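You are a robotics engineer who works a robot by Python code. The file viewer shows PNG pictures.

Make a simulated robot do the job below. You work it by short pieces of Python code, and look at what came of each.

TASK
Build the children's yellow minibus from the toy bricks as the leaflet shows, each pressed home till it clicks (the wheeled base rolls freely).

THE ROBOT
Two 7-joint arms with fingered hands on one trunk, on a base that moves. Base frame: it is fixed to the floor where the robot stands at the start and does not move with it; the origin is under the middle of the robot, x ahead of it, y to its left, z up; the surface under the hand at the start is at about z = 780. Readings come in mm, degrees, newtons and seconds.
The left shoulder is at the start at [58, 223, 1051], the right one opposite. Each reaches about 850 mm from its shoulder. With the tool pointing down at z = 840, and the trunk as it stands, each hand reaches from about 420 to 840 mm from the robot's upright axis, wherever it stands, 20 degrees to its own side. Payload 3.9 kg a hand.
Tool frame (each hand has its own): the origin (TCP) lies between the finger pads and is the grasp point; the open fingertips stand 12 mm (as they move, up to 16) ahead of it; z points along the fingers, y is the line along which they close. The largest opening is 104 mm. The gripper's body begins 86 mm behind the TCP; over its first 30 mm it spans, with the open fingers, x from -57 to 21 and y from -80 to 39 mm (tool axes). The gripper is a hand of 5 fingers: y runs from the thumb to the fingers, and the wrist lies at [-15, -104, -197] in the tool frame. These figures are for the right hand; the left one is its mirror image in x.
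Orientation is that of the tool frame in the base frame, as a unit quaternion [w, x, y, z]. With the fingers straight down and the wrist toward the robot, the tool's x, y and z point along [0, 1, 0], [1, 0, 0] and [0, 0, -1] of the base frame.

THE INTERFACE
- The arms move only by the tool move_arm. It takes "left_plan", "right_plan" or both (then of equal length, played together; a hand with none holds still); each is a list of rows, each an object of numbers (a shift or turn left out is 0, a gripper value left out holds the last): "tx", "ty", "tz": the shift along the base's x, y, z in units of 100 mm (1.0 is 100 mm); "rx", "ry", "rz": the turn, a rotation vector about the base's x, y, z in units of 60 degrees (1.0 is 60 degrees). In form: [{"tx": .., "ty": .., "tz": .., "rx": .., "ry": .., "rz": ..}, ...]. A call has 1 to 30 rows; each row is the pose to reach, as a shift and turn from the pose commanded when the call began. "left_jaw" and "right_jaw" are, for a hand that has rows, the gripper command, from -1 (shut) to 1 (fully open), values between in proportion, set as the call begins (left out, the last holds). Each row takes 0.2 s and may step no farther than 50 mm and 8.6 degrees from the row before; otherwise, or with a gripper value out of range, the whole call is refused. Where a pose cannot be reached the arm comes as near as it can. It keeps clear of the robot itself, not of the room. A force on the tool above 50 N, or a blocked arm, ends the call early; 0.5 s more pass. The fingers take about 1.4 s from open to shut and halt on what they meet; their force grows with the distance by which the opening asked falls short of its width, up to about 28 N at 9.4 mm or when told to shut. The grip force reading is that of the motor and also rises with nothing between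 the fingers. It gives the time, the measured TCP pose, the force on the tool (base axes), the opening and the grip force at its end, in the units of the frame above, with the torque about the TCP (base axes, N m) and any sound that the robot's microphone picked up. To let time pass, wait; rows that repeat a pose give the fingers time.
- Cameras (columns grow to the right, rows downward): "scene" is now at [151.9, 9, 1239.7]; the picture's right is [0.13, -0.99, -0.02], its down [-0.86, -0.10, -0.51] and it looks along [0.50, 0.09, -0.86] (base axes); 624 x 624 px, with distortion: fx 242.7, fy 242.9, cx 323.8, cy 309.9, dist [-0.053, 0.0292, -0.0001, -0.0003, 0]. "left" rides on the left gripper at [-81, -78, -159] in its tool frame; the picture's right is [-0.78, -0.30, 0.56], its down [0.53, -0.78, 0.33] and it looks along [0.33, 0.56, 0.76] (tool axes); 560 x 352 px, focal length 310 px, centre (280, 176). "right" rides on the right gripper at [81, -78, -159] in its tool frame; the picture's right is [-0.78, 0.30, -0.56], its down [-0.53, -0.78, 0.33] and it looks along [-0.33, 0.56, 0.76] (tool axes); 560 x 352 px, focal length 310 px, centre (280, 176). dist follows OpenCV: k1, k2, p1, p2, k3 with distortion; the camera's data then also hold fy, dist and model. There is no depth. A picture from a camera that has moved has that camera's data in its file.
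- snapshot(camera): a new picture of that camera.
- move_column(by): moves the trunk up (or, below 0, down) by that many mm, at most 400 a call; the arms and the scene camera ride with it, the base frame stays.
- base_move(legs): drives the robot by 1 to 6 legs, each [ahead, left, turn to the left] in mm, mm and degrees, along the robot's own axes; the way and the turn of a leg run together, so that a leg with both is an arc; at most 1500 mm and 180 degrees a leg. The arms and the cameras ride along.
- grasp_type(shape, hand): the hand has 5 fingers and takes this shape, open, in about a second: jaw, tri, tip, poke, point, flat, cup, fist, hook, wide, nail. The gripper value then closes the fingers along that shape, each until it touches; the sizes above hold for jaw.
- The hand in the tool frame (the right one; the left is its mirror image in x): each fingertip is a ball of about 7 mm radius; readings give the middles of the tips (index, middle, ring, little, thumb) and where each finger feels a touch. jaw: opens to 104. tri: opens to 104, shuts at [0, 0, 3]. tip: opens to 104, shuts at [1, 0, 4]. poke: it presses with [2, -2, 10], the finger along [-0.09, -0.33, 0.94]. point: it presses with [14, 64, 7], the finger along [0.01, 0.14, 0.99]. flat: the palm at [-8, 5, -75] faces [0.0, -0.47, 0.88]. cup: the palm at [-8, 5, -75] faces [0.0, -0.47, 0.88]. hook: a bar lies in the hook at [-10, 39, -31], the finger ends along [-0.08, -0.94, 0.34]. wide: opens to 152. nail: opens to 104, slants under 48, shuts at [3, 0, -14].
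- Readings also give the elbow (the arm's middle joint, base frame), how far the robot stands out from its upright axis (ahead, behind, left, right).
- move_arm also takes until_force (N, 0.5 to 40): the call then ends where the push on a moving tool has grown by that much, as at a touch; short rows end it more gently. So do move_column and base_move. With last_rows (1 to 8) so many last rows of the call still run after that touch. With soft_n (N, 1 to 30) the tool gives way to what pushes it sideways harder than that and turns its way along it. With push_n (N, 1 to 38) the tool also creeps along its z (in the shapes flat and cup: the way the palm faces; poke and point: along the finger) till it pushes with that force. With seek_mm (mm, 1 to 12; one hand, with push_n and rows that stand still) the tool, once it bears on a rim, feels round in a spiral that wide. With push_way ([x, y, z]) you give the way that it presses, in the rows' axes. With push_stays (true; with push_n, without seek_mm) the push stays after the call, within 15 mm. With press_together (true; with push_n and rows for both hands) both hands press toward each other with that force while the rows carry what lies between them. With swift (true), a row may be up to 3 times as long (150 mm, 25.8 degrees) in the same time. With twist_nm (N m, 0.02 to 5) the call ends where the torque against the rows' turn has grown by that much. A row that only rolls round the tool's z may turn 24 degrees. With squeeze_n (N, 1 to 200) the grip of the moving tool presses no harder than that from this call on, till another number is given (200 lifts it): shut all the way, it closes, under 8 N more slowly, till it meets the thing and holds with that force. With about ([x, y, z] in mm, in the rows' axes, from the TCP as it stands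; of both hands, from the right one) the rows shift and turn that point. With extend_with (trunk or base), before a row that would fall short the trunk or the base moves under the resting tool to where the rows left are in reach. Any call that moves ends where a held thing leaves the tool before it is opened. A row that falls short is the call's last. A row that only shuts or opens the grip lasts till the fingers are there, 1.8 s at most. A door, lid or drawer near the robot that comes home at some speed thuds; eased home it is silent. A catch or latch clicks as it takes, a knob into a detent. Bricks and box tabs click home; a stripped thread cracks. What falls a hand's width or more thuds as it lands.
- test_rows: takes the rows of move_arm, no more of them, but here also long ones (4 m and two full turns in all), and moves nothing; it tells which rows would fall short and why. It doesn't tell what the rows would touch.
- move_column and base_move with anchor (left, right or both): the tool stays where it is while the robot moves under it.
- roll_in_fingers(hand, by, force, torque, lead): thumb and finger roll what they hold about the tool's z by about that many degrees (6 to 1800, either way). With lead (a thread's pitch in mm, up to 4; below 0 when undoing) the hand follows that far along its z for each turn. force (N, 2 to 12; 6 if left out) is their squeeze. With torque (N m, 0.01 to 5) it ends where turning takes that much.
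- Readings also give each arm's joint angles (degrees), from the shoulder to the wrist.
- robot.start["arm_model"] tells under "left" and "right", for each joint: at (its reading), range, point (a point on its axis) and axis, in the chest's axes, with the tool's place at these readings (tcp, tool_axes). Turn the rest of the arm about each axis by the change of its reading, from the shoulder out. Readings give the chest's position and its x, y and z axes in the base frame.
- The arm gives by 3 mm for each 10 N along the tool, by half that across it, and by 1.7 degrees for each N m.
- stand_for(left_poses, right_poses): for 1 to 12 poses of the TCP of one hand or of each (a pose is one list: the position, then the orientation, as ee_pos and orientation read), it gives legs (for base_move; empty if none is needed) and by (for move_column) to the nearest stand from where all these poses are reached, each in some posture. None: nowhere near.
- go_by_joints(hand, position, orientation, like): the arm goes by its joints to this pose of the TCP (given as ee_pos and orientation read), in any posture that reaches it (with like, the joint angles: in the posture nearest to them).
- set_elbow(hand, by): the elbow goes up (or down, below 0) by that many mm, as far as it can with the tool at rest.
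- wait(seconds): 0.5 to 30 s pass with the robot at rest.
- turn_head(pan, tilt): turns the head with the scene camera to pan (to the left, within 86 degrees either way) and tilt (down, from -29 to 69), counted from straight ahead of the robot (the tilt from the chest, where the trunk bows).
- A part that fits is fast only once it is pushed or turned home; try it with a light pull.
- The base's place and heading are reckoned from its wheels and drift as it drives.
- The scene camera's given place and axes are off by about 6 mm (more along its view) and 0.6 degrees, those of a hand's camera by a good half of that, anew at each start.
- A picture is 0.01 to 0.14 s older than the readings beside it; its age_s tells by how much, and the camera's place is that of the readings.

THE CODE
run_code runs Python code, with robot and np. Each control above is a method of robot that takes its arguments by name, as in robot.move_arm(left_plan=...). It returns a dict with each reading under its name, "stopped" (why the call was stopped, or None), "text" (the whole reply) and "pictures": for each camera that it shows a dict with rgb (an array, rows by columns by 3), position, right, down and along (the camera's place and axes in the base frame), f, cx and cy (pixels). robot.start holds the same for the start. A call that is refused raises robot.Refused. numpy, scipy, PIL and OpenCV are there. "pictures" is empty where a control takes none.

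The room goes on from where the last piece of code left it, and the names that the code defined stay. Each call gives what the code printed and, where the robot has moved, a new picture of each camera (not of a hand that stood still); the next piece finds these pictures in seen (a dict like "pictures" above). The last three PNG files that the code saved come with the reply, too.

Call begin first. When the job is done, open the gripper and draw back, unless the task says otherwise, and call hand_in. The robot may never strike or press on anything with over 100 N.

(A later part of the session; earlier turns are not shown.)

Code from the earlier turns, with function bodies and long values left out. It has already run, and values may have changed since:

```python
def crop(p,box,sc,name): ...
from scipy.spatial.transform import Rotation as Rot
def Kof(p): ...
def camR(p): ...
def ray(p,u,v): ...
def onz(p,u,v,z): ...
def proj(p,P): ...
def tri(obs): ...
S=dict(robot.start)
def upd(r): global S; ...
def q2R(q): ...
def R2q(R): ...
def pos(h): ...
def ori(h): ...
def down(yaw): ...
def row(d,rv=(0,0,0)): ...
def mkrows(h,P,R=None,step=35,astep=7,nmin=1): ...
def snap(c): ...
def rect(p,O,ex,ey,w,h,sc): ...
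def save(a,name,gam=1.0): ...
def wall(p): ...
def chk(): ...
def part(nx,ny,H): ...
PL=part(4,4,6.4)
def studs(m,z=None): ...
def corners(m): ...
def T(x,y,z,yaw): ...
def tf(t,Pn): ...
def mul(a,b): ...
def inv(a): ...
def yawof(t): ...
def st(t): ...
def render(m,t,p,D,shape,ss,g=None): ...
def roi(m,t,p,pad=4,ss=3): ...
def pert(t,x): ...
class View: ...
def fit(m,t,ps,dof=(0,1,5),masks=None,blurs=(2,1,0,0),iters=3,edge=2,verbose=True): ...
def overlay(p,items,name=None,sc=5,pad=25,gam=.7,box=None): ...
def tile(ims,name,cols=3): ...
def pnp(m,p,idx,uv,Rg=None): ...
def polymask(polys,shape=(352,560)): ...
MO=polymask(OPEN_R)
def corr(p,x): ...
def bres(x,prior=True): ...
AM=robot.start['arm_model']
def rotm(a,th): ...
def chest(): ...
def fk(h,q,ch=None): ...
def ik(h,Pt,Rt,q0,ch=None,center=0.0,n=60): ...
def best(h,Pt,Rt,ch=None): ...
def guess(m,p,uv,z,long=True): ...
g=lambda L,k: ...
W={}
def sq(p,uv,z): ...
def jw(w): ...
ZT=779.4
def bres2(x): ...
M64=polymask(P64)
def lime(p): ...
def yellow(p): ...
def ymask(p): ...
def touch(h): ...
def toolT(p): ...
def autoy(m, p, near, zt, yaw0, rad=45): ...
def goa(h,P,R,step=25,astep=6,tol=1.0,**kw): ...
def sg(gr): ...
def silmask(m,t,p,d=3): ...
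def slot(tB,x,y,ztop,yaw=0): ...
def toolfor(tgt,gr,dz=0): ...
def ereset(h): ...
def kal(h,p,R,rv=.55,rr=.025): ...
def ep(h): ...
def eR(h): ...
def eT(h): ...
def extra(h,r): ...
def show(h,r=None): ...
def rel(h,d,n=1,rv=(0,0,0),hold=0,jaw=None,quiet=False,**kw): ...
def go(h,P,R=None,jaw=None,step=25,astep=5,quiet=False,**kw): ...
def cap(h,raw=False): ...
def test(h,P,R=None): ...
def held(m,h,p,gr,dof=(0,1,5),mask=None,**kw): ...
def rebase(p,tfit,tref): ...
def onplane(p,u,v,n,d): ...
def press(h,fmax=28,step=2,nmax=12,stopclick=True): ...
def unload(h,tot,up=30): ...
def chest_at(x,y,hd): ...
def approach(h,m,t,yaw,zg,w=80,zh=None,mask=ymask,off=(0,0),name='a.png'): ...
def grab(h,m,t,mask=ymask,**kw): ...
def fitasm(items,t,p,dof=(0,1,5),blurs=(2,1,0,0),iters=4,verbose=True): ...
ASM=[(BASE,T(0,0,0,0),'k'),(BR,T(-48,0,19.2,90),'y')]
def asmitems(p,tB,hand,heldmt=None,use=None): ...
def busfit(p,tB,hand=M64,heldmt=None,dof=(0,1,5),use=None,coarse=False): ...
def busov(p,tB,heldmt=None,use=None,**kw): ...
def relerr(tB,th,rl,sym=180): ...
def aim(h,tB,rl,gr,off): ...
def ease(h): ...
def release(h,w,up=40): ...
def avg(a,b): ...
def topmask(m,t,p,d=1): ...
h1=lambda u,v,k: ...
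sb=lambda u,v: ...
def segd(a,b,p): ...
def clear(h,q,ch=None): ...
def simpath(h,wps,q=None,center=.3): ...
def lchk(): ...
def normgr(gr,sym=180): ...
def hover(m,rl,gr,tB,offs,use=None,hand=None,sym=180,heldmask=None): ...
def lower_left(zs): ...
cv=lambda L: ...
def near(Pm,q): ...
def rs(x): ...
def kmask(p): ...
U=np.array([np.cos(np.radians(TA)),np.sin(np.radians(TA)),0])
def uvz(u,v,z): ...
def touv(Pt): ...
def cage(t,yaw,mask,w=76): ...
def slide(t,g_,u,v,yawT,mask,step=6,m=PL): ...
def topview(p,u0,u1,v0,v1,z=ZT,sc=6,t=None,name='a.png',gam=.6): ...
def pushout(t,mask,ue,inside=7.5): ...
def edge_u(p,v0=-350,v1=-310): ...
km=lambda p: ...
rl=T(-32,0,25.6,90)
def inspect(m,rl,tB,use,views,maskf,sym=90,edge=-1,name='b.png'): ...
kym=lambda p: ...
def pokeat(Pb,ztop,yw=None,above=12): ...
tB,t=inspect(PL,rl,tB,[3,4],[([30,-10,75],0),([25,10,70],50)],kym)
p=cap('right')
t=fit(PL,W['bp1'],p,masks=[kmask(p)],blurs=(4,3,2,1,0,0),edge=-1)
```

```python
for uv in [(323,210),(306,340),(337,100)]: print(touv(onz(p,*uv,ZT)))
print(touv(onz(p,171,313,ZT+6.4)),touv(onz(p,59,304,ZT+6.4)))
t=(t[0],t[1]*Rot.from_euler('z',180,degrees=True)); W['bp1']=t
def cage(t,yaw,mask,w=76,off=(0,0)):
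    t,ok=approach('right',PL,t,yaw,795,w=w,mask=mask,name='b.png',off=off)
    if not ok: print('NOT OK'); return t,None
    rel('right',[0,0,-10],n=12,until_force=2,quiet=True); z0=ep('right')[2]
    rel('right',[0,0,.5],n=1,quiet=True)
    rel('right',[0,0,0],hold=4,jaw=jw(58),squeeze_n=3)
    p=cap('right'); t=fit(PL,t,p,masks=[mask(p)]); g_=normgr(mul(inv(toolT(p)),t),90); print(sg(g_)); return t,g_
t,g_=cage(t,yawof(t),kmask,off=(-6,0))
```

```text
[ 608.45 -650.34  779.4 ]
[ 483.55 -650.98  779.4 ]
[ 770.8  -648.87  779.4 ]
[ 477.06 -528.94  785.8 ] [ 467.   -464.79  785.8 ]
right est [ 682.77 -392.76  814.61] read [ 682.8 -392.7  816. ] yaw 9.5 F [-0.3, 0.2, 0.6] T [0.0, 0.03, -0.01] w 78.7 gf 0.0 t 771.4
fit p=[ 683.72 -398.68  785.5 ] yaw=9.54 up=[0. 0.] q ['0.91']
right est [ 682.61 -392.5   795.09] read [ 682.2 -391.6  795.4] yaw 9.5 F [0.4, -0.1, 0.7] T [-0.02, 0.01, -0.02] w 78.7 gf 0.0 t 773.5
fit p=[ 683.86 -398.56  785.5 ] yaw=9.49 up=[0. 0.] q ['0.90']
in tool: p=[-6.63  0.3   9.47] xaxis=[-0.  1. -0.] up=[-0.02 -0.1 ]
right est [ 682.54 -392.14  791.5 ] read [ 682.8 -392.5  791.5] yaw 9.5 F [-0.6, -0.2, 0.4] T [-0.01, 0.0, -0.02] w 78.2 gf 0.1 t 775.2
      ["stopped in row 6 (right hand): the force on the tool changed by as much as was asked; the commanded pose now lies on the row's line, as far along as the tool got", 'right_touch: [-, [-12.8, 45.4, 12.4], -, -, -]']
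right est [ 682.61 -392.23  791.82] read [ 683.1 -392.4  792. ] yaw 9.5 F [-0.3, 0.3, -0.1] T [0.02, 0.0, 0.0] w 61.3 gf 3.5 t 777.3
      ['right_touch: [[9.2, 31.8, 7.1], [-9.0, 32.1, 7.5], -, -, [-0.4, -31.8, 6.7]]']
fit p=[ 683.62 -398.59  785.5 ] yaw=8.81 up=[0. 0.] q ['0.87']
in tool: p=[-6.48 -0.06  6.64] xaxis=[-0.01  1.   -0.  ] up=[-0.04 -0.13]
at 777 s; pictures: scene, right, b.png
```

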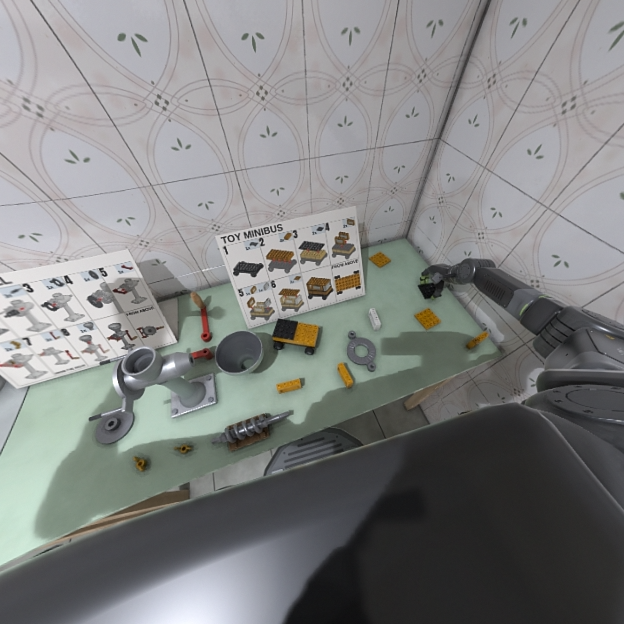

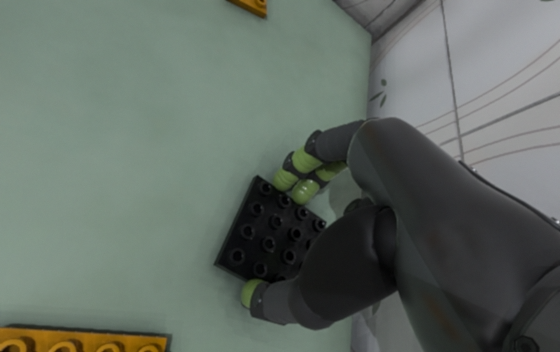

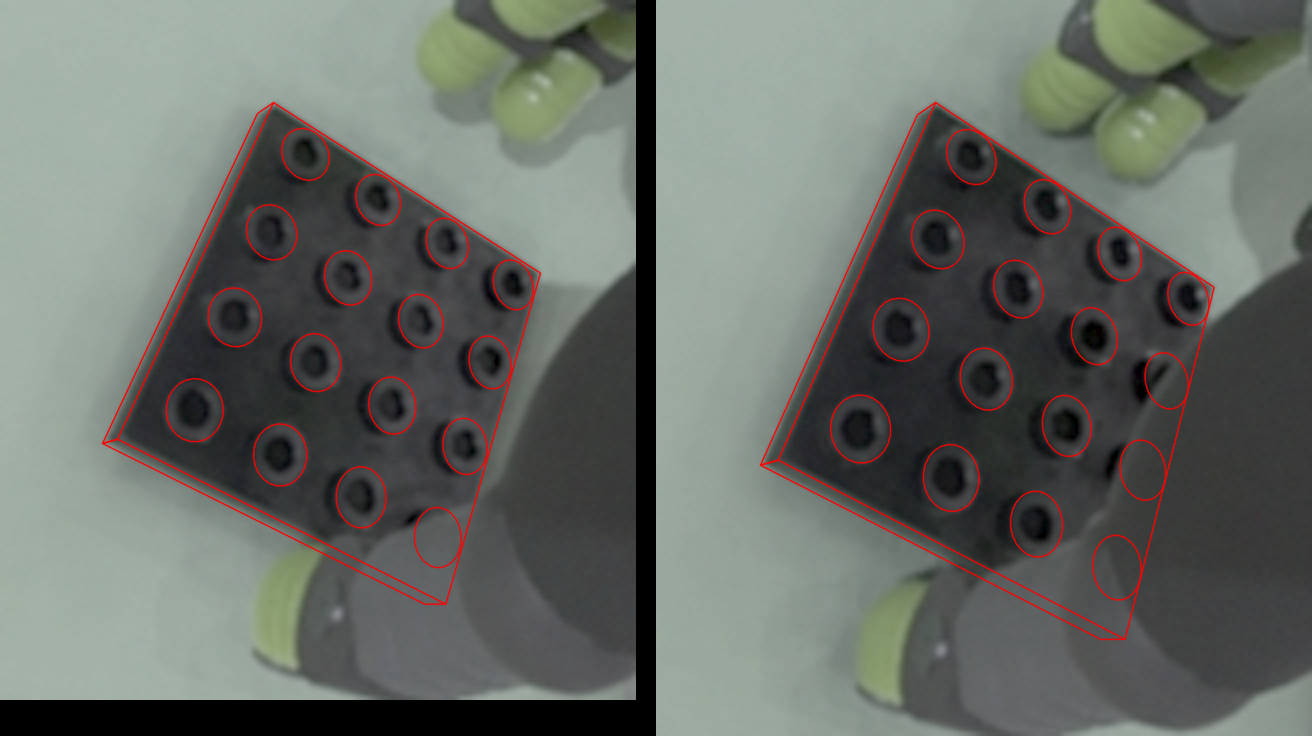

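```python
ims=[]
for u,v,yw in [(546,-520,-6),(546,-460,-3),(540,-394,0)]:
    t,g_,im=slide(t,g_,u,v,yw,kmask); ims.append(im)
tile(ims,'a.png')
```

```text
right est [ 671.13 -343.31  792.09] read [ 670.9 -342.6  792. ] yaw 10.5 F [0.1, 0.1, 0.1] T [0.0, 0.02, 0.03] w 61.1 gf 2.9 t 779.9
      ['right_touch: [[9.5, 32.7, 6.6], [-9.7, 31.5, 7.1], -, -, [1.1, -31.3, 6.8]]']
fit p=[ 671.97 -349.43  785.5 ] yaw=9.01 up=[0. 0.] q ['0.87']
    in tool: p=[-6.26 -0.24  6.69] xaxis=[-0.03  1.    0.  ] up=[0.1  0.17] uv [ 545.05 -525.89  785.5 ] -7.5
right est [ 654.41 -285.88  792.49] read [ 655.1 -285.6  793.2] yaw 13.5 F [-0.1, -0.5, 1.6] T [0.0, -0.03, 0.02] w 58.7 gf 0.6 t 782.8
      ['right_touch: [[8.8, 31.6, 7.1], [-9.3, 30.2, 7.6], -, -, [0.1, -31.6, 7.3]]']
fit p=[ 655.33 -293.09  785.5 ] yaw=12.54 up=[0. 0.] q ['0.88']
    in tool: p=[-7.29 -0.78  7.03] xaxis=[-0.02  1.    0.  ] up=[0.04 0.03] uv [ 545.1  -467.14  785.5 ] -4.0
right est [ 629.73 -224.57  792.61] read [ 629.9 -225.   792.8] yaw 16.4 F [0.5, -0.1, 0.6] T [0.02, 0.01, -0.02] w 58.7 gf 0.9 t 786.2
      ['right_touch: [[8.7, 32.0, 7.1], [-9.2, 32.5, 7.3], -, -, [0.1, -31.4, 7.0]]']
fit p=[ 631.52 -231.78  785.5 ] yaw=15.80 up=[0. 0.] q ['0.89']
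    in tool: p=[-7.69 -0.53  7.33] xaxis=[-0.01  1.    0.  ] up=[-0.07  0.09] uv [ 539.68 -401.6   785.5 ] -0.7
at 786 s; pictures: scene, right, a.png
```

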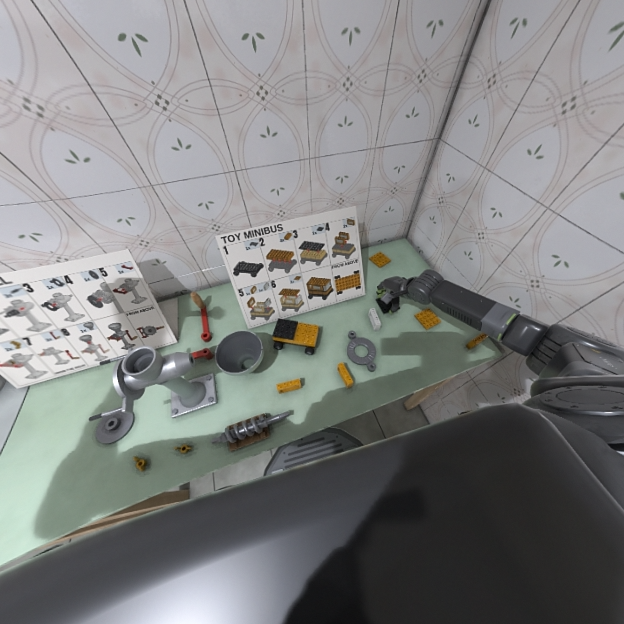

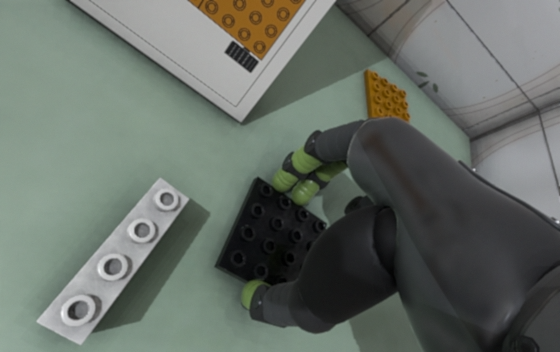

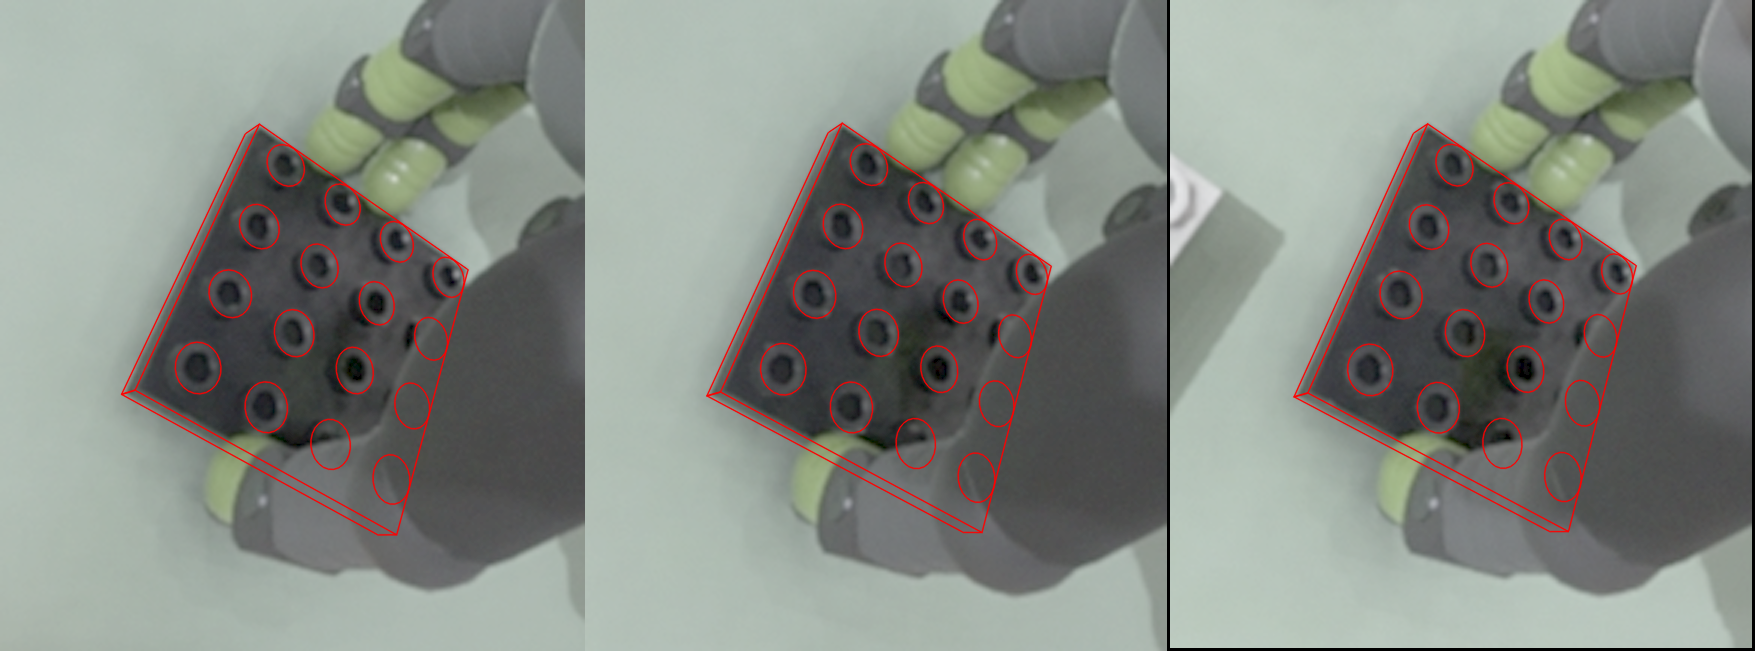

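```python
def recage(t,g_,mask):
    rel('right',[0,0,0],hold=3,jaw=jw(70),quiet=True)
    go('right',np.r_[t[0][:2],792.2],step=3,quiet=True)
    rel('right',[0,0,0],hold=4,jaw=jw(58),squeeze_n=3)
    p=cap('right'); t=fit(PL,t,p,masks=[mask(p)]); g_=normgr(mul(inv(toolT(p)),t),90); print(sg(g_)); return t,g_
ims=[]
rel('right',[0,0,-.5],quiet=True)
t,g_,im=slide(t,g_,470,-394,0,kmask); ims.append(im)
t,g_=recage(t,g_,kmask)
for u,v,yw in [(380,-400,1.5),(288,-400,2)]:
    t,g_,im=slide(t,g_,u,v,yw,kmask); ims.append(im)
tile(ims,'a.png'); print(S['right_joint angles']); p=cap('right'); print(edge_u(p))
```

```text
right est [ 562.39 -244.5   792.35] read [ 562.  -245.   792.1] yaw 16.6 F [0.3, 1.7, 2.1] T [-0.01, -0.05, 0.02] w 58.9 gf 1.5 t 789.7
      ['right_touch: [[8.8, 32.0, 6.1], [-8.8, 31.9, 7.9], -, -, [0.2, -32.1, 5.3]]']
fit p=[ 564.36 -251.93  785.5 ] yaw=15.94 up=[0. 0.] q ['0.89']
    in tool: p=[-7.18 -0.06  6.72] xaxis=[-0.01  1.   -0.  ] up=[-0.06 -0.03] uv [ 469.57 -401.85  785.5 ] -0.6
right est [ 564.48 -252.08  791.94] read [ 564.8 -252.8  791.2] yaw 16.7 F [-0.2, 0.5, 1.6] T [-0.03, 0.01, 0.03] w 59.4 gf 2.6 t 794.2
      ['right_touch: [[8.7, 31.6, 6.2], [-9.3, 32.6, 6.3], -, -, [0.1, -30.6, 5.9]]']
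fit p=[ 564.3  -251.97  785.5 ] yaw=16.16 up=[0. 0.] q ['0.89']
in tool: p=[ 0.05 -0.04  6.27] xaxis=[-0.01  1.   -0.  ] up=[-0.09 -0.06]
right est [ 477.94 -275.51  792.26] read [ 477.9 -275.3  793.3] yaw 17.9 F [1.1, 0.4, 2.0] T [-0.01, -0.01, 0.02] w 59.4 gf 1.8 t 798.4
      ['right_touch: [[9.2, 33.6, 6.9], [-8.7, 32.7, 6.4], -, -, [-0.5, -30.7, 5.8]]']
fit p=[ 478.73 -275.57  785.5 ] yaw=17.84 up=[0. 0.] q ['0.74']
    in tool: p=[-0.38  0.85  6.98] xaxis=[-0.  1.  0.] up=[0.16 0.08] uv [ 380.75 -400.19  785.5 ] 1.3
right est [ 389.94 -301.3   792.7 ] read [ 390.3 -300.5  793.1] yaw 18.6 F [0.8, 0.3, 1.9] T [0.01, -0.06, 0.01] w 59.1 gf 1.8 t 802.6
      ['right_touch: [[8.8, 32.9, 6.7], [-9.6, 32.3, 6.6], -, -, [-0.3, -30.5, 6.9]]']
fit p=[ 390.98 -301.17  785.5 ] yaw=18.78 up=[0. 0.] q ['0.78']
    in tool: p=[-0.33  0.89  7.27] xaxis=[ 0.  1. -0.] up=[ 0.03 -0.08] uv [ 289.35 -399.81  785.5 ] 2.3
[-41.6, 84.2, -20.5, 118.4, -18.8, -27.0, 95.8]
[(np.float64(243.3), np.float64(1.36)), (np.float64(239.2), np.float64(4.67))]
at 803 s; pictures: scene, right, a.png
```

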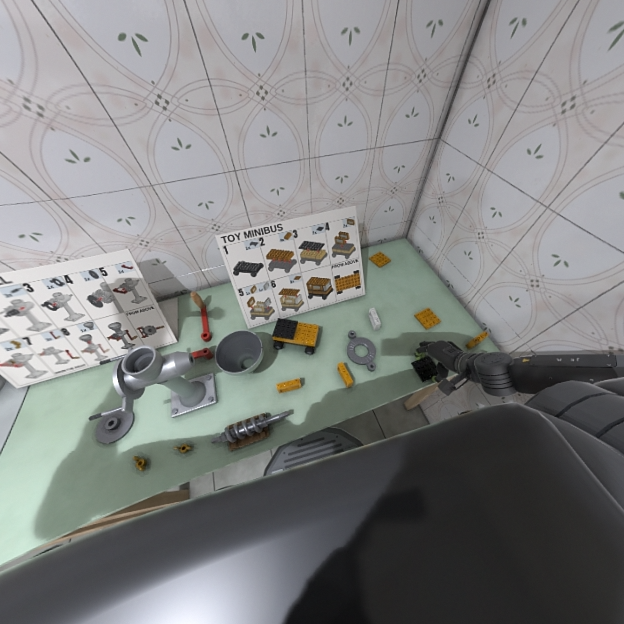

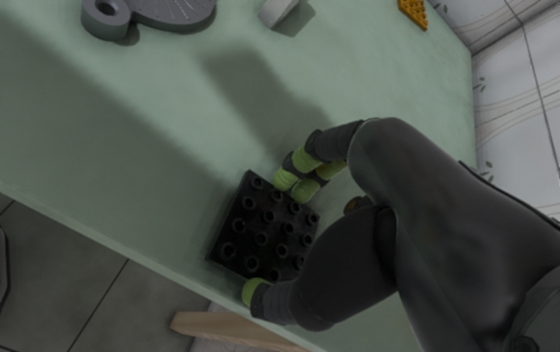

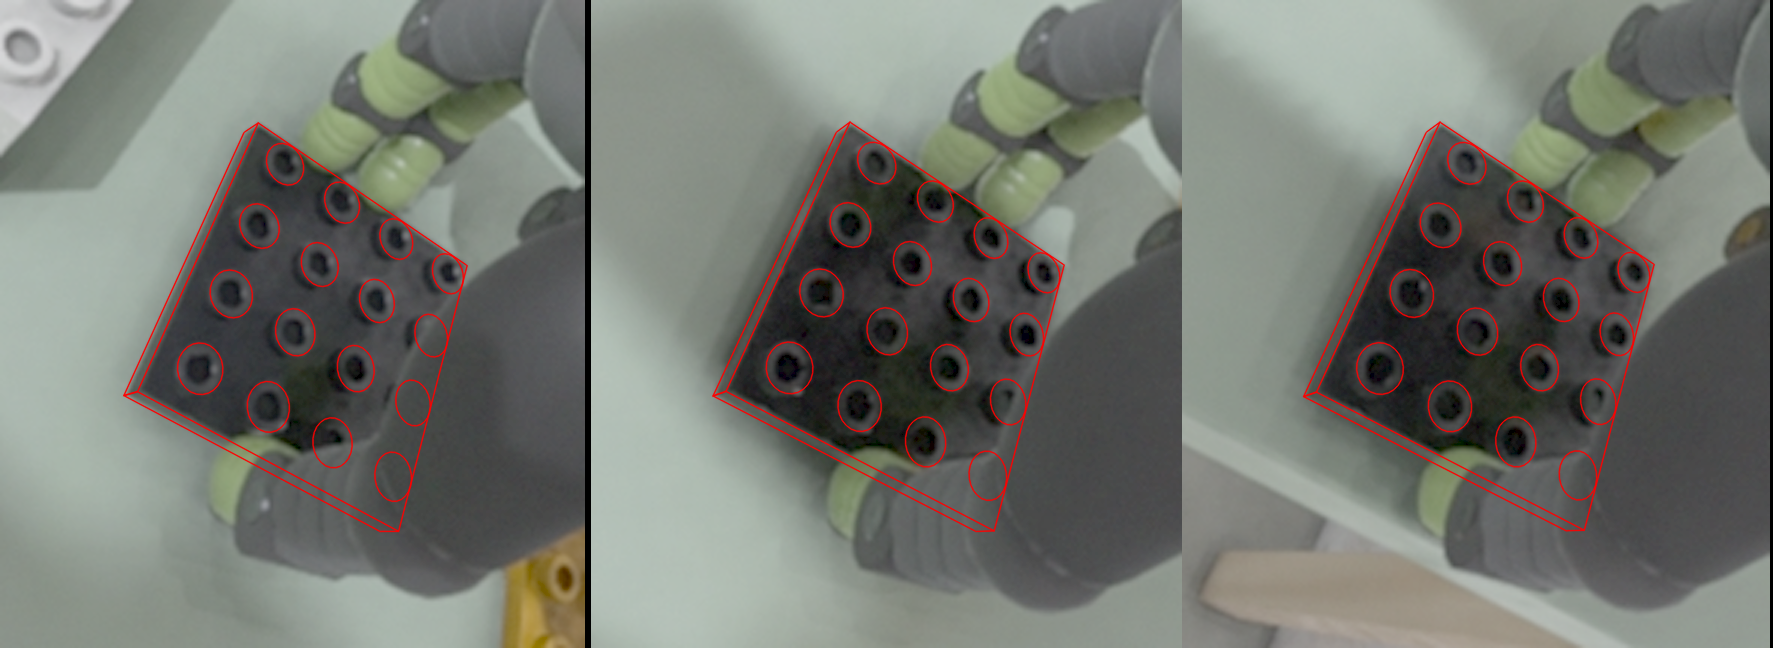

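```python
t,p=pushout(t,kmask,243.6,inside=7.0)
overlay(p,[(PL,t)],'a.png',sc=4,gam=.5,pad=50); print(edge_u(p)); print(S['right_joint angles']); chk()
```

```text
fit p=[ 390.91 -301.06  785.5 ] yaw=18.71 up=[0. 0.] q ['0.79']
   to go 38.7
fit p=[ 369.96 -308.78  785.5 ] yaw=21.37 up=[0. 0.] q ['0.83']
   uv [ 267.03 -401.14  785.5 ] 4.9 ['right_touch: [-, [-12.3, 43.6, 11.8], -, -, -]']
   to go 16.4
fit p=[ 357.43 -310.18  785.5 ] yaw=17.24 up=[0. 0.] q ['0.80']
   uv [ 254.62 -398.92  785.5 ] 0.7 ['right_touch: [-, [-12.2, 42.9, 11.5], -, -, -]']
   to go 4.0
fit p=[ 354.02 -311.77  785.5 ] yaw=16.91 up=[0. 0.] q ['0.81']
   uv [ 250.89 -399.47  785.5 ] 0.4 ['right_touch: [-, [-11.7, 43.3, 11.8], -, -, -]']
   to go 0.3
[(np.float64(234.1), np.float64(3.8))]
[-53.4, 91.3, -20.6, 120.6, -40.4, -33.2, 120.2]
  elbow [214.1, -508.1, 1250.1] wall 96
at 810 s; pictures: scene, right, a.png
```

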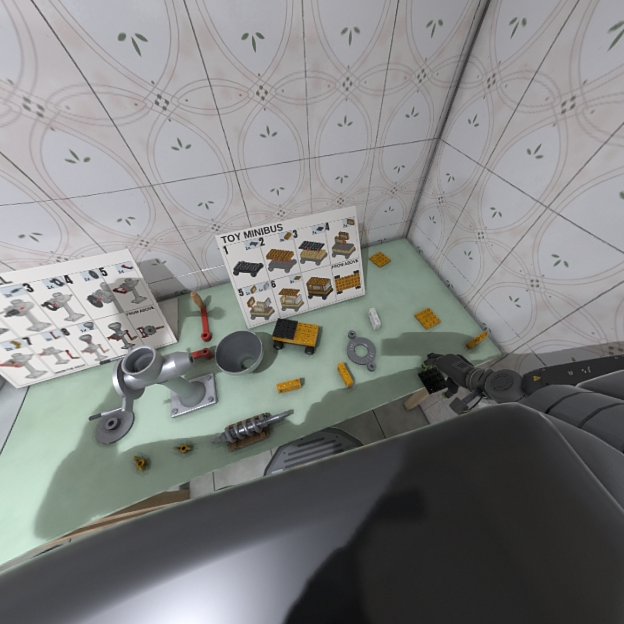

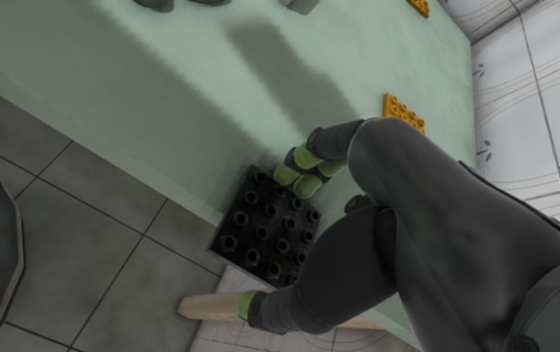

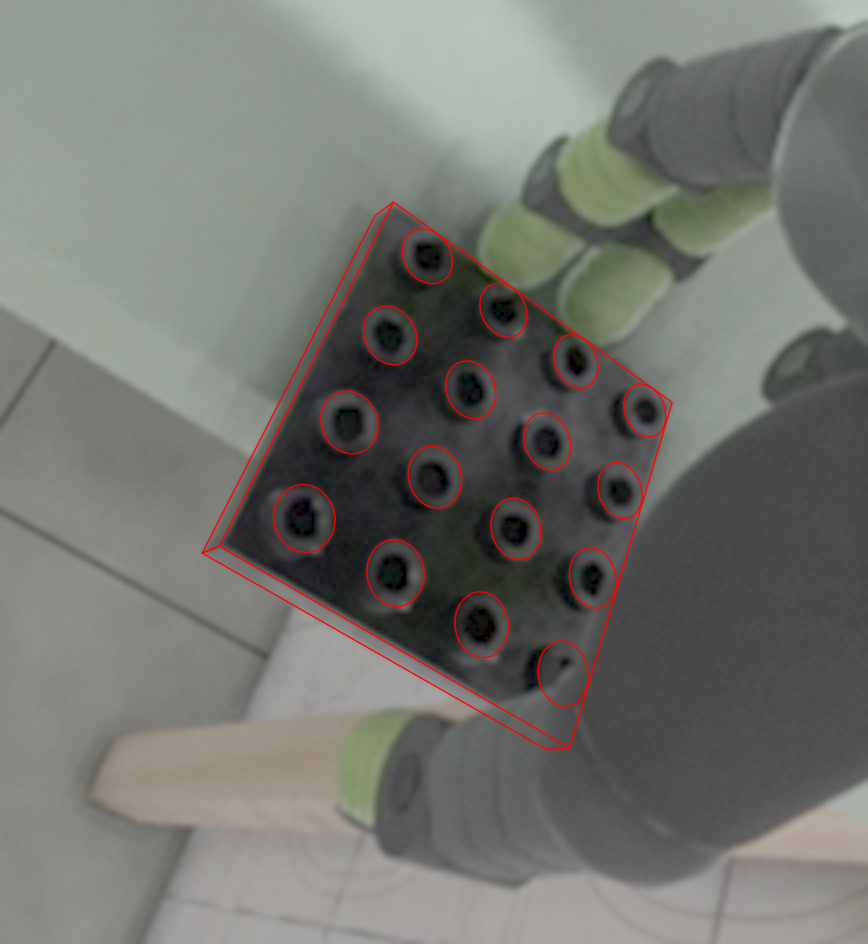

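```python
W['bp1']=t
rel('right',U*4+[0,0,.5],n=3,quiet=True); rel('right',[0,0,16],n=6,quiet=True); rel('right',[0,0,60],n=5,quiet=True)
go('right',uvz(400,-290,970),down(20),step=20); print(S['right_joint angles'])
Pt=uvz(380,-280,980)
print(ik('right',Pt,down(90),[33,79,-45,121,102,-58,-47]))
print(test('right',Pt,down(90)))
```

```text
right est [ 466.14 -164.05  970.06] read [ 466.3 -163.8  970.1] yaw 19.9 F [0.6, 0.8, -0.3] T [-0.03, 0.0, 0.01] w 69.8 gf 0.0 t 817.7
[-43.8, 133.6, 2.3, 138.9, 9.0, -39.4, 121.9]
(array([ 32.84,  78.21, -45.13, 120.83, 102.06, -57.6 , -47.59]), np.float64(2.0336466735491686e-05), np.float64(23.174823614965575), array([ 255.56, -487.59, 1207.97]))
every row is in reach
at 818 s; pictures: scene, right
```

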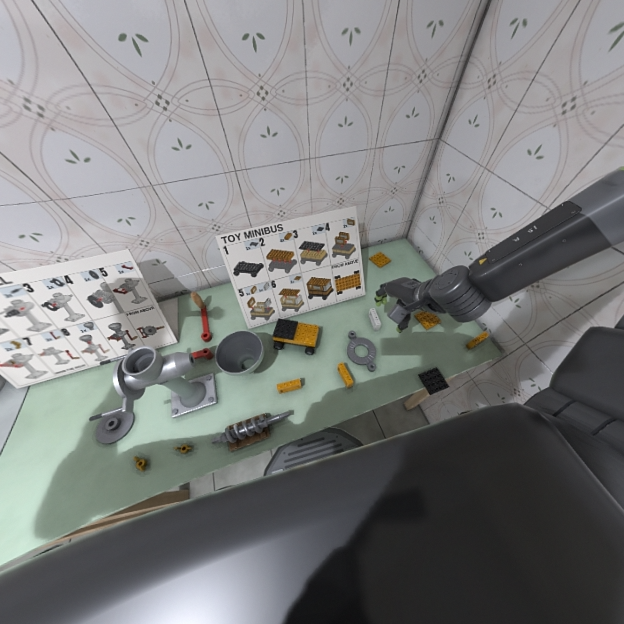

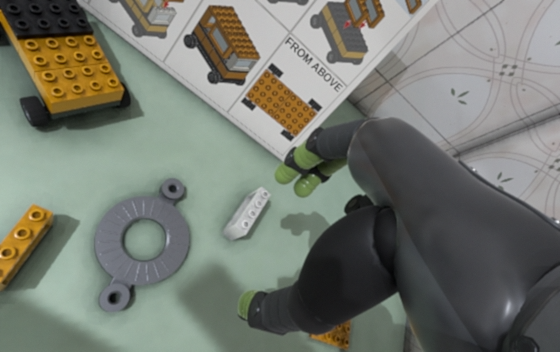

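```python
def jpath(h,q1,q0=None):
    q0=np.array(S[h+'_joint angles']) if q0 is None else np.array(q0,float); out=[]
    for s in np.linspace(0,1,9):
        p_,R_,pts,ax=fk(h,q0+(np.array(q1)-q0)*s)
        cam=p_+R_@[81,-78,-159]
        out.append((touv(p_),touv(cam),wall(pts[3]),wall(pts[5])))
        print('%.2f'%s,'tcp',np.round(touv(p_)),'cam',np.round(touv(cam)),'elbow-wall %.0f wrist-wall %.0f'%(wall(pts[3]),wall(pts[5])))
def gj(h,Pt,R,like):
    r=upd(robot.go_by_joints(hand=h,position=[float(x) for x in Pt],orientation=[float(x) for x in R2q(R)],like=[float(x) for x in like])); ereset(h); show(h,r); print(S[h+'_joint angles']); return r
q1=ik('right',Pt,down(90),[33,79,-45,121,102,-58,-47])[0]
jpath('right',q1)
```

```text
0.00 tcp [ 399. -289.  970.] cam [ 316. -213. 1129.] elbow-wall 176 wrist-wall 333
0.12 tcp [ 404. -360.  985.] cam [ 324. -254. 1127.] elbow-wall 153 wrist-wall 301
0.25 tcp [ 392. -411.  992.] cam [ 322. -288. 1126.] elbow-wall 134 wrist-wall 274
0.38 tcp [ 373. -438.  988.] cam [ 312. -312. 1124.] elbow-wall 118 wrist-wall 252
0.50 tcp [ 357. -440.  978.] cam [ 299. -324. 1124.] elbow-wall 107 wrist-wall 237
0.62 tcp [ 349. -421.  967.] cam [ 286. -328. 1126.] elbow-wall 100 wrist-wall 230
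0.75 tcp [ 352. -385.  961.] cam [ 276. -329. 1131.] elbow-wall 97 wrist-wall 231
0.88 tcp [ 364. -336.  964.] cam [ 273. -330. 1136.] elbow-wall 98 wrist-wall 241
1.00 tcp [ 380. -280.  980.] cam [ 280. -332. 1139.] elbow-wall 104 wrist-wall 259
at 818 s; pictures: none, as the robot has not moved
```

```python
gj('right',Pt,down(90),q1)
t=W['bp1']; yw=yawof(t)+90; R=down(yw)
Pg=np.r_[t[0][:2],850]-R.apply([-21.5,0,0])
go('right',uvz(300,-370,900),down(100),step=20,quiet=True); go('right',Pg,R,step=15); print(S['right_joint angles']); chk()
t,ok=approach('right',PL,t,yw,796,w=76,mask=kmask,off=(-21.5,0)); print(touv(t[0]),touv(ep('right')))
```

```text
right est [ 444.5 -161.2  980.4] read [ 444.5 -161.2  980.4] yaw 90.0 F [-0.6, -0.3, -0.4] T [-0.01, 0.01, -0.01] w 69.8 gf 0.0 t 822.4
[31.2, 78.0, -43.0, 121.1, 101.7, -58.0, -47.1]
right est [ 333.37 -317.57  850.4 ] read [ 333.3 -317.1  850.8] yaw 107.0 F [0.4, -0.3, -0.5] T [-0.02, 0.04, 0.02] w 69.8 gf 0.1 t 827.3
[10.0, 95.5, -61.2, 110.0, 131.0, -42.4, -115.0]
  elbow [212.9, -507.1, 1281.7] wall 97
right est [ 333.62 -318.26  813.75] read [ 334.  -318.8  813.2] yaw 106.9 F [0.2, -0.9, -0.3] T [-0.02, 0.0, 0.0] w 76.3 gf 0.1 t 830.8
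fit p=[ 354.62 -310.59  785.5 ] yaw=17.24 up=[0. 0.] q ['0.83']
right est [ 333.6  -316.74  796.02] read [ 331.9 -316.   796.1] yaw 107.3 F [-0.3, 0.1, 0.1] T [0.03, 0.02, 0.0] w 76.3 gf 0.1 t 833.0
fit p=[ 353.99 -311.22  785.5 ] yaw=17.13 up=[0. 0.] q ['0.78']
in tool: p=[-21.2   -0.76  10.24] xaxis=[-1. -0. -0.] up=[0.04 0.12]
[ 251.02 -398.94  785.5 ] [ 229.81 -398.51  795.75]
at 833 s; pictures: scene, right, a.png
```

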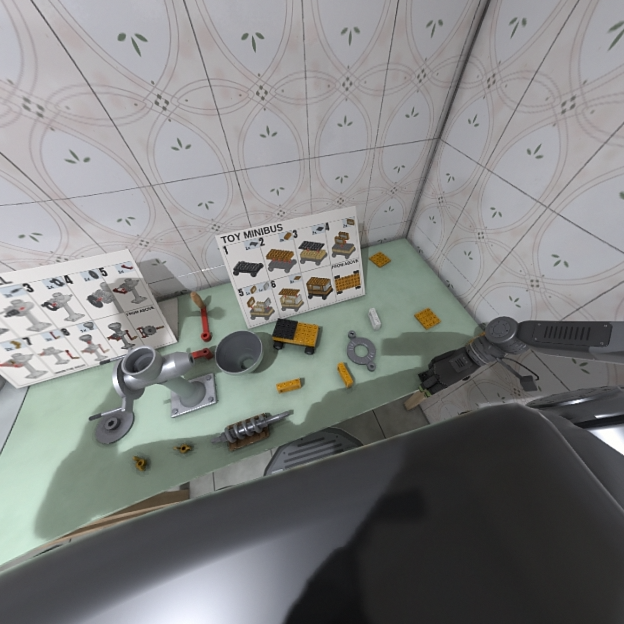

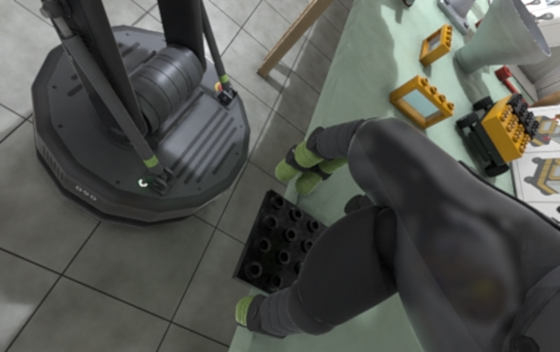

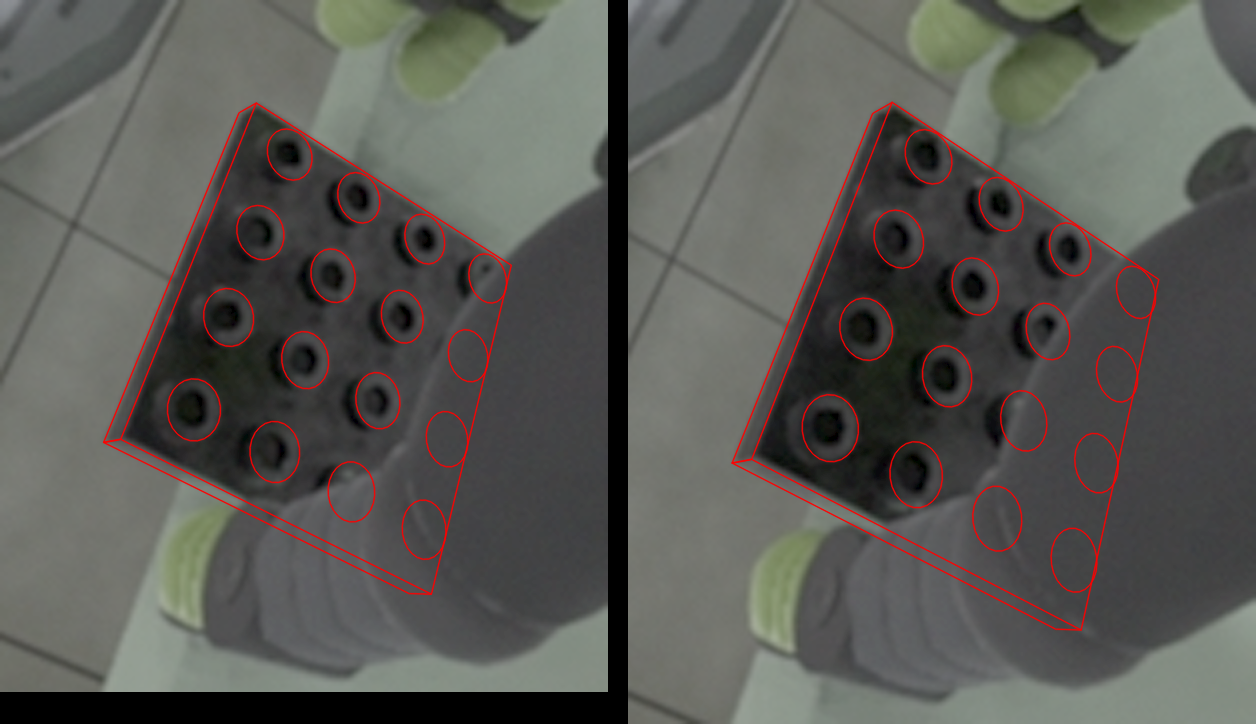

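```python
def edgegrip(t,mask):
    R=eR('right')
    P0=np.r_[t[0][:2],ep('right')[2]]-R.apply([-24.5,0,0])
    go('right',P0,step=2,quiet=True)
    r=go('right',np.r_[P0[:2],786.8],step=1.5,until_force=2.5)
    if r['stopped']: return t,None,None
    r=rel('right',U*3,n=5,until_force=1.5)
    if r['stopped']: rel('right',-U*.5,quiet=True)
    rel('right',[0,0,0],hold=2,jaw=jw(68),squeeze_n=8)
    t,gr,p=grab('right',PL,t,mask=mask,squeeze_n=8); gr=normgr(gr,90); print(sg(gr)); return t,gr,p
t,gr,p=edgegrip(t,kmask)
if p is not None: overlay(p,[(PL,t)],'a.png',sc=4,gam=.5,pad=50)
```

```text
right est [ 330.6  -318.44  787.  ] read [ 330.6 -318.1  787.8] yaw 107.3 F [0.0, -0.6, 0.1] T [0.01, 0.0, 0.01] w 76.3 gf 0.1 t 835.9
right est [ 333.58 -317.63  786.96] read [ 334.  -317.8  786.8] yaw 107.4 F [0.1, 0.2, -0.4] T [-0.01, -0.02, -0.01] w 76.3 gf 0.1 t 837.2
right est [ 333.58 -317.63  786.96] read [ 333.9 -317.7  786.8] yaw 107.4 F [0.1, 0.1, 0.2] T [0.01, -0.02, 0.02] w 68.2 gf 0.1 t 838.1
right est [ 333.58 -317.63  786.96] read [ 334.  -317.8  786.8] yaw 107.4 F [0.8, -0.2, -0.3] T [-0.01, -0.01, 0.02] w 58.2 gf 7.5 t 839.7
      ['right_touch: [[8.0, 30.5, 3.7], [-8.6, 30.9, 3.8], -, -, [0.2, -31.8, 3.1]]']
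[[8.4, 36.0, 4.1], [-7.8, 36.1, 4.1], [-24.8, -7.6, -62.2], [-36.0, -6.9, -68.0], [-0.3, -38.0, 3.0]]
in tool: p=[-21.89  -0.57   1.56] xaxis=[-1.    0.01 -0.  ] up=[0.08 0.27]
in tool: p=[-21.89  -0.57   1.56] xaxis=[0.01 1.   0.01] up=[0.08 0.27]
at 840 s; pictures: scene, right, a.png
```

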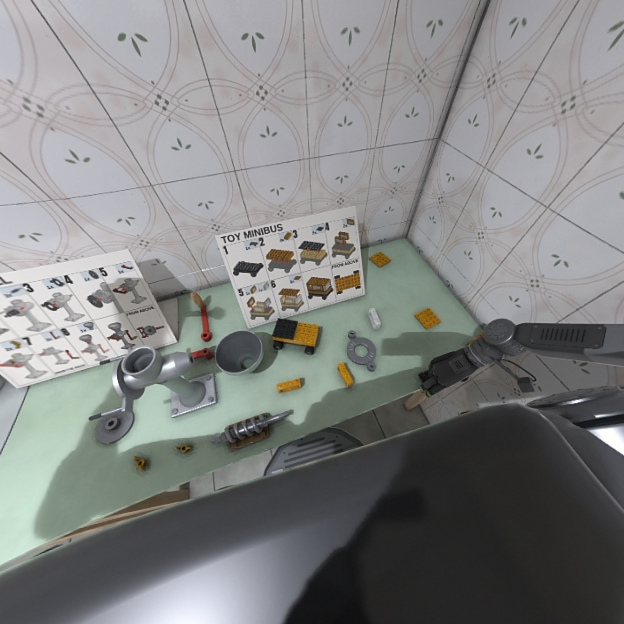

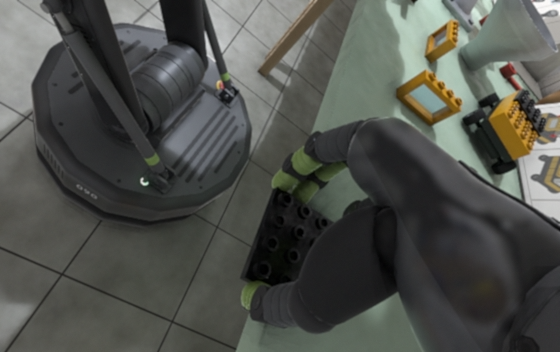

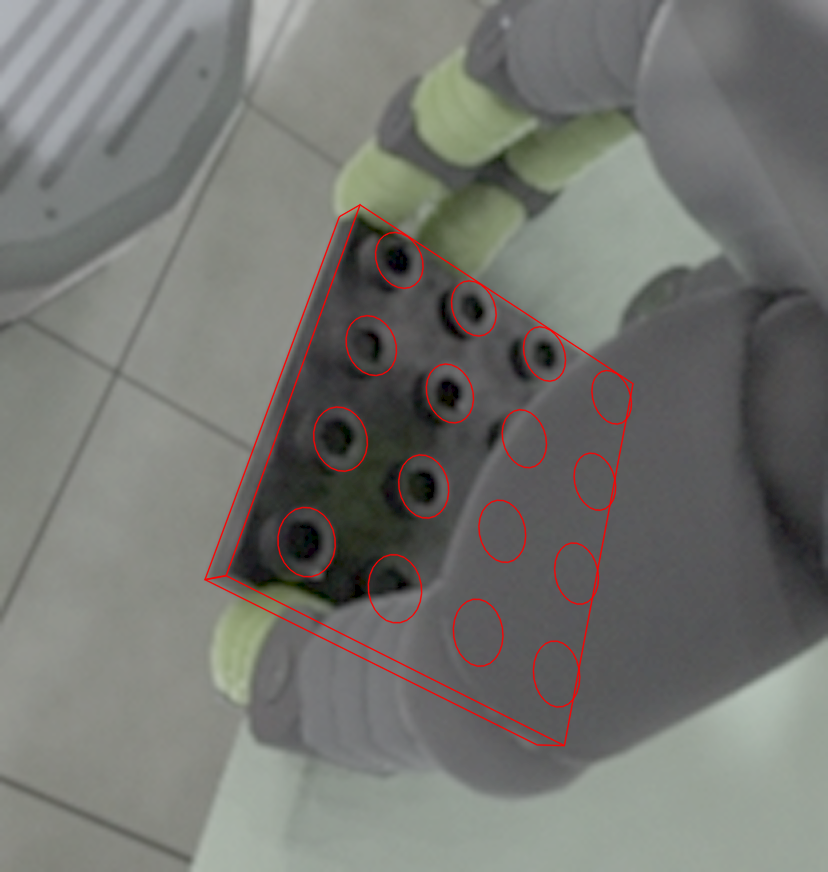

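```python
rel('right',[0,0,8],n=6); 
p=cap('right'); th,g2=held(PL,'right',p,gr,dof=range(6),mask=kmask(p)&silmask(PL,mul(toolT(p),gr),p,1),edge=-1)
rel('right',U*50+[0,0,8],n=10)
p=cap('right'); th,g2=held(PL,'right',p,gr,dof=range(6),mask=kmask(p),edge=-1); overlay(p,[(PL,th),(PL,mul(toolT(p),gr))],'a.png',sc=5,gam=.5,pad=30)
```

```text
right est [ 333.77 -317.63  795.33] read [ 335.  -317.5  796.4] yaw 107.4 F [0.1, 0.4, -0.1] T [0.03, -0.02, 0.0] w 58.3 gf 8.5 t 841.3
      ['right_touch: [[8.6, 31.2, 4.1], [-9.0, 30.8, 4.7], -, -, [0.1, -31.5, 3.1]]']
held in tool: p=[-22.42  -0.36   2.05] xaxis=[ 0.01  1.   -0.01] up=[ 0.62 -0.4 ]
right est [ 381.5  -303.36  803.07] read [ 380.8 -303.1  802.2] yaw 107.4 F [0.7, 0.1, -0.6] T [-0.01, -0.04, 0.03] w 58.3 gf 8.3 t 843.7
      ['right_touch: [[8.5, 30.8, 4.2], [-8.6, 30.7, 4.5], -, -, [0.3, -32.1, 2.8]]']
held in tool: p=[-22.93   0.2    3.1 ] xaxis=[ 0.01  1.   -0.02] up=[ 0.01 -1.16]
at 844 s; pictures: scene, right, a.png
```

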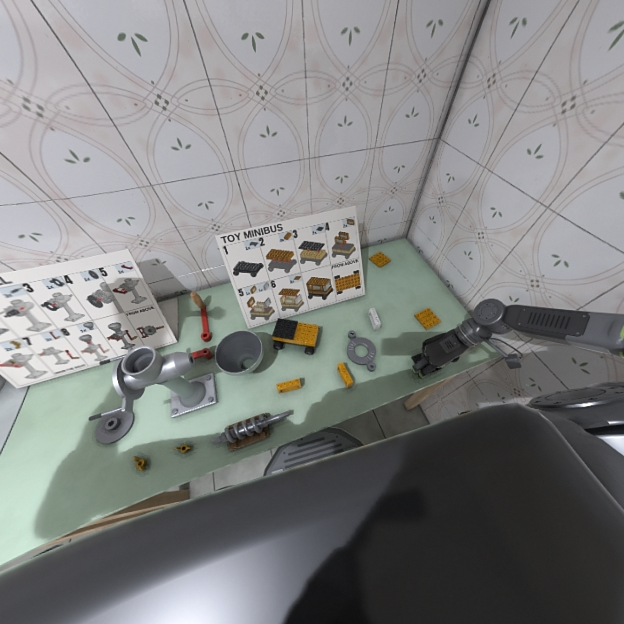

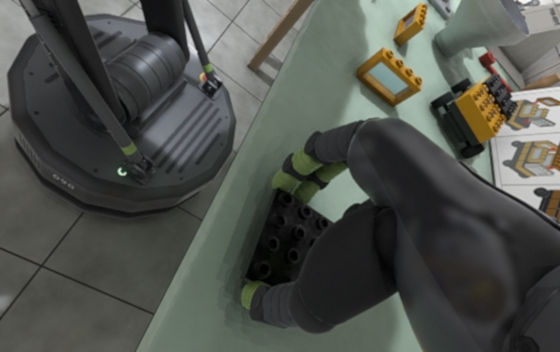

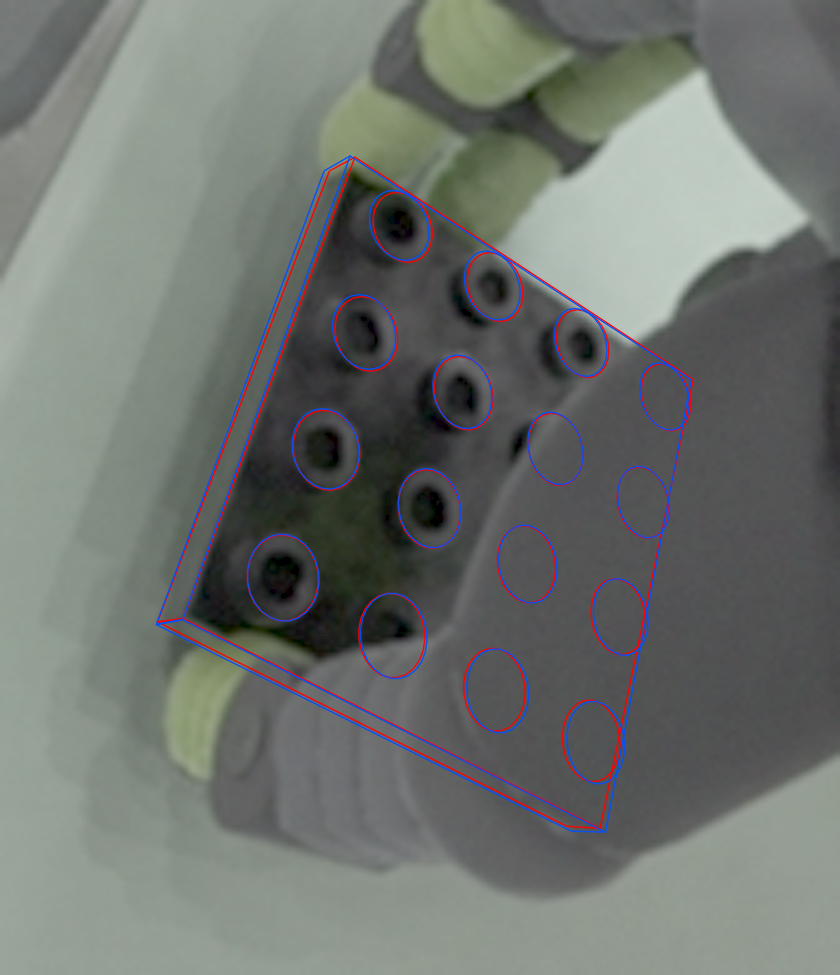

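```python
gr=(np.array([-22.3,-0.3,2.1]),gr[1])
def carry():
    go('right',uvz(300,-395,850),down(104),step=8,astep=3,quiet=True)
    go('right',uvz(340,-390,880),down(100),step=12,astep=3,quiet=True)
    go('right',uvz(420,-330,900),down(50),step=12,astep=3,quiet=True); print(S['right_joint angles'])
    go('right',[490,-60,900+dzc],down(5),step=12,astep=3,quiet=True)
    go('right',[495,20,880+dzc],down(-13),step=12,astep=3); print(S['right_joint angles'])
dzc=0; carry()
p=cap('right'); th,gr=held(PL,'right',p,gr,mask=kmask(p)&silmask(PL,mul(toolT(p),gr),p,1),edge=-1)
tB=busfit(p,tB,heldmt=(PL,th),use=[1,2,3,4,5]); save(busov(p,tB,(PL,th),use=[3,4,5]),'a.png')
```

```text
[28.0, 79.6, -56.0, 117.2, 67.4, -33.5, 1.2]
right est [494.61  19.67 880.33] read [494.3  19.4 880.6] yaw -13.1 F [-0.8, -0.6, -0.4] T [-0.03, -0.02, 0.01] w 57.9 gf 8.0 t 857.4
      ['right_touch: [[9.0, 31.1, 3.9], [-9.7, 31.4, 3.9], -, -, [0.4, -33.0, 2.2]]']
[30.3, 21.6, -58.6, 112.0, 0.3, -104.7, 80.8]
held in tool: p=[-22.34  -0.78   2.1 ] xaxis=[0.01 1.   0.01] up=[0.08 0.27]
asm p=[509.56  82.63 811.6 ] yaw=-103.31 up=[ 0. -0.] q ['0.85/349', '0.98/308', '0.73/4720', '0.73/4218', '0.76/11561']
at 857 s; pictures: scene, right, a.png
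```

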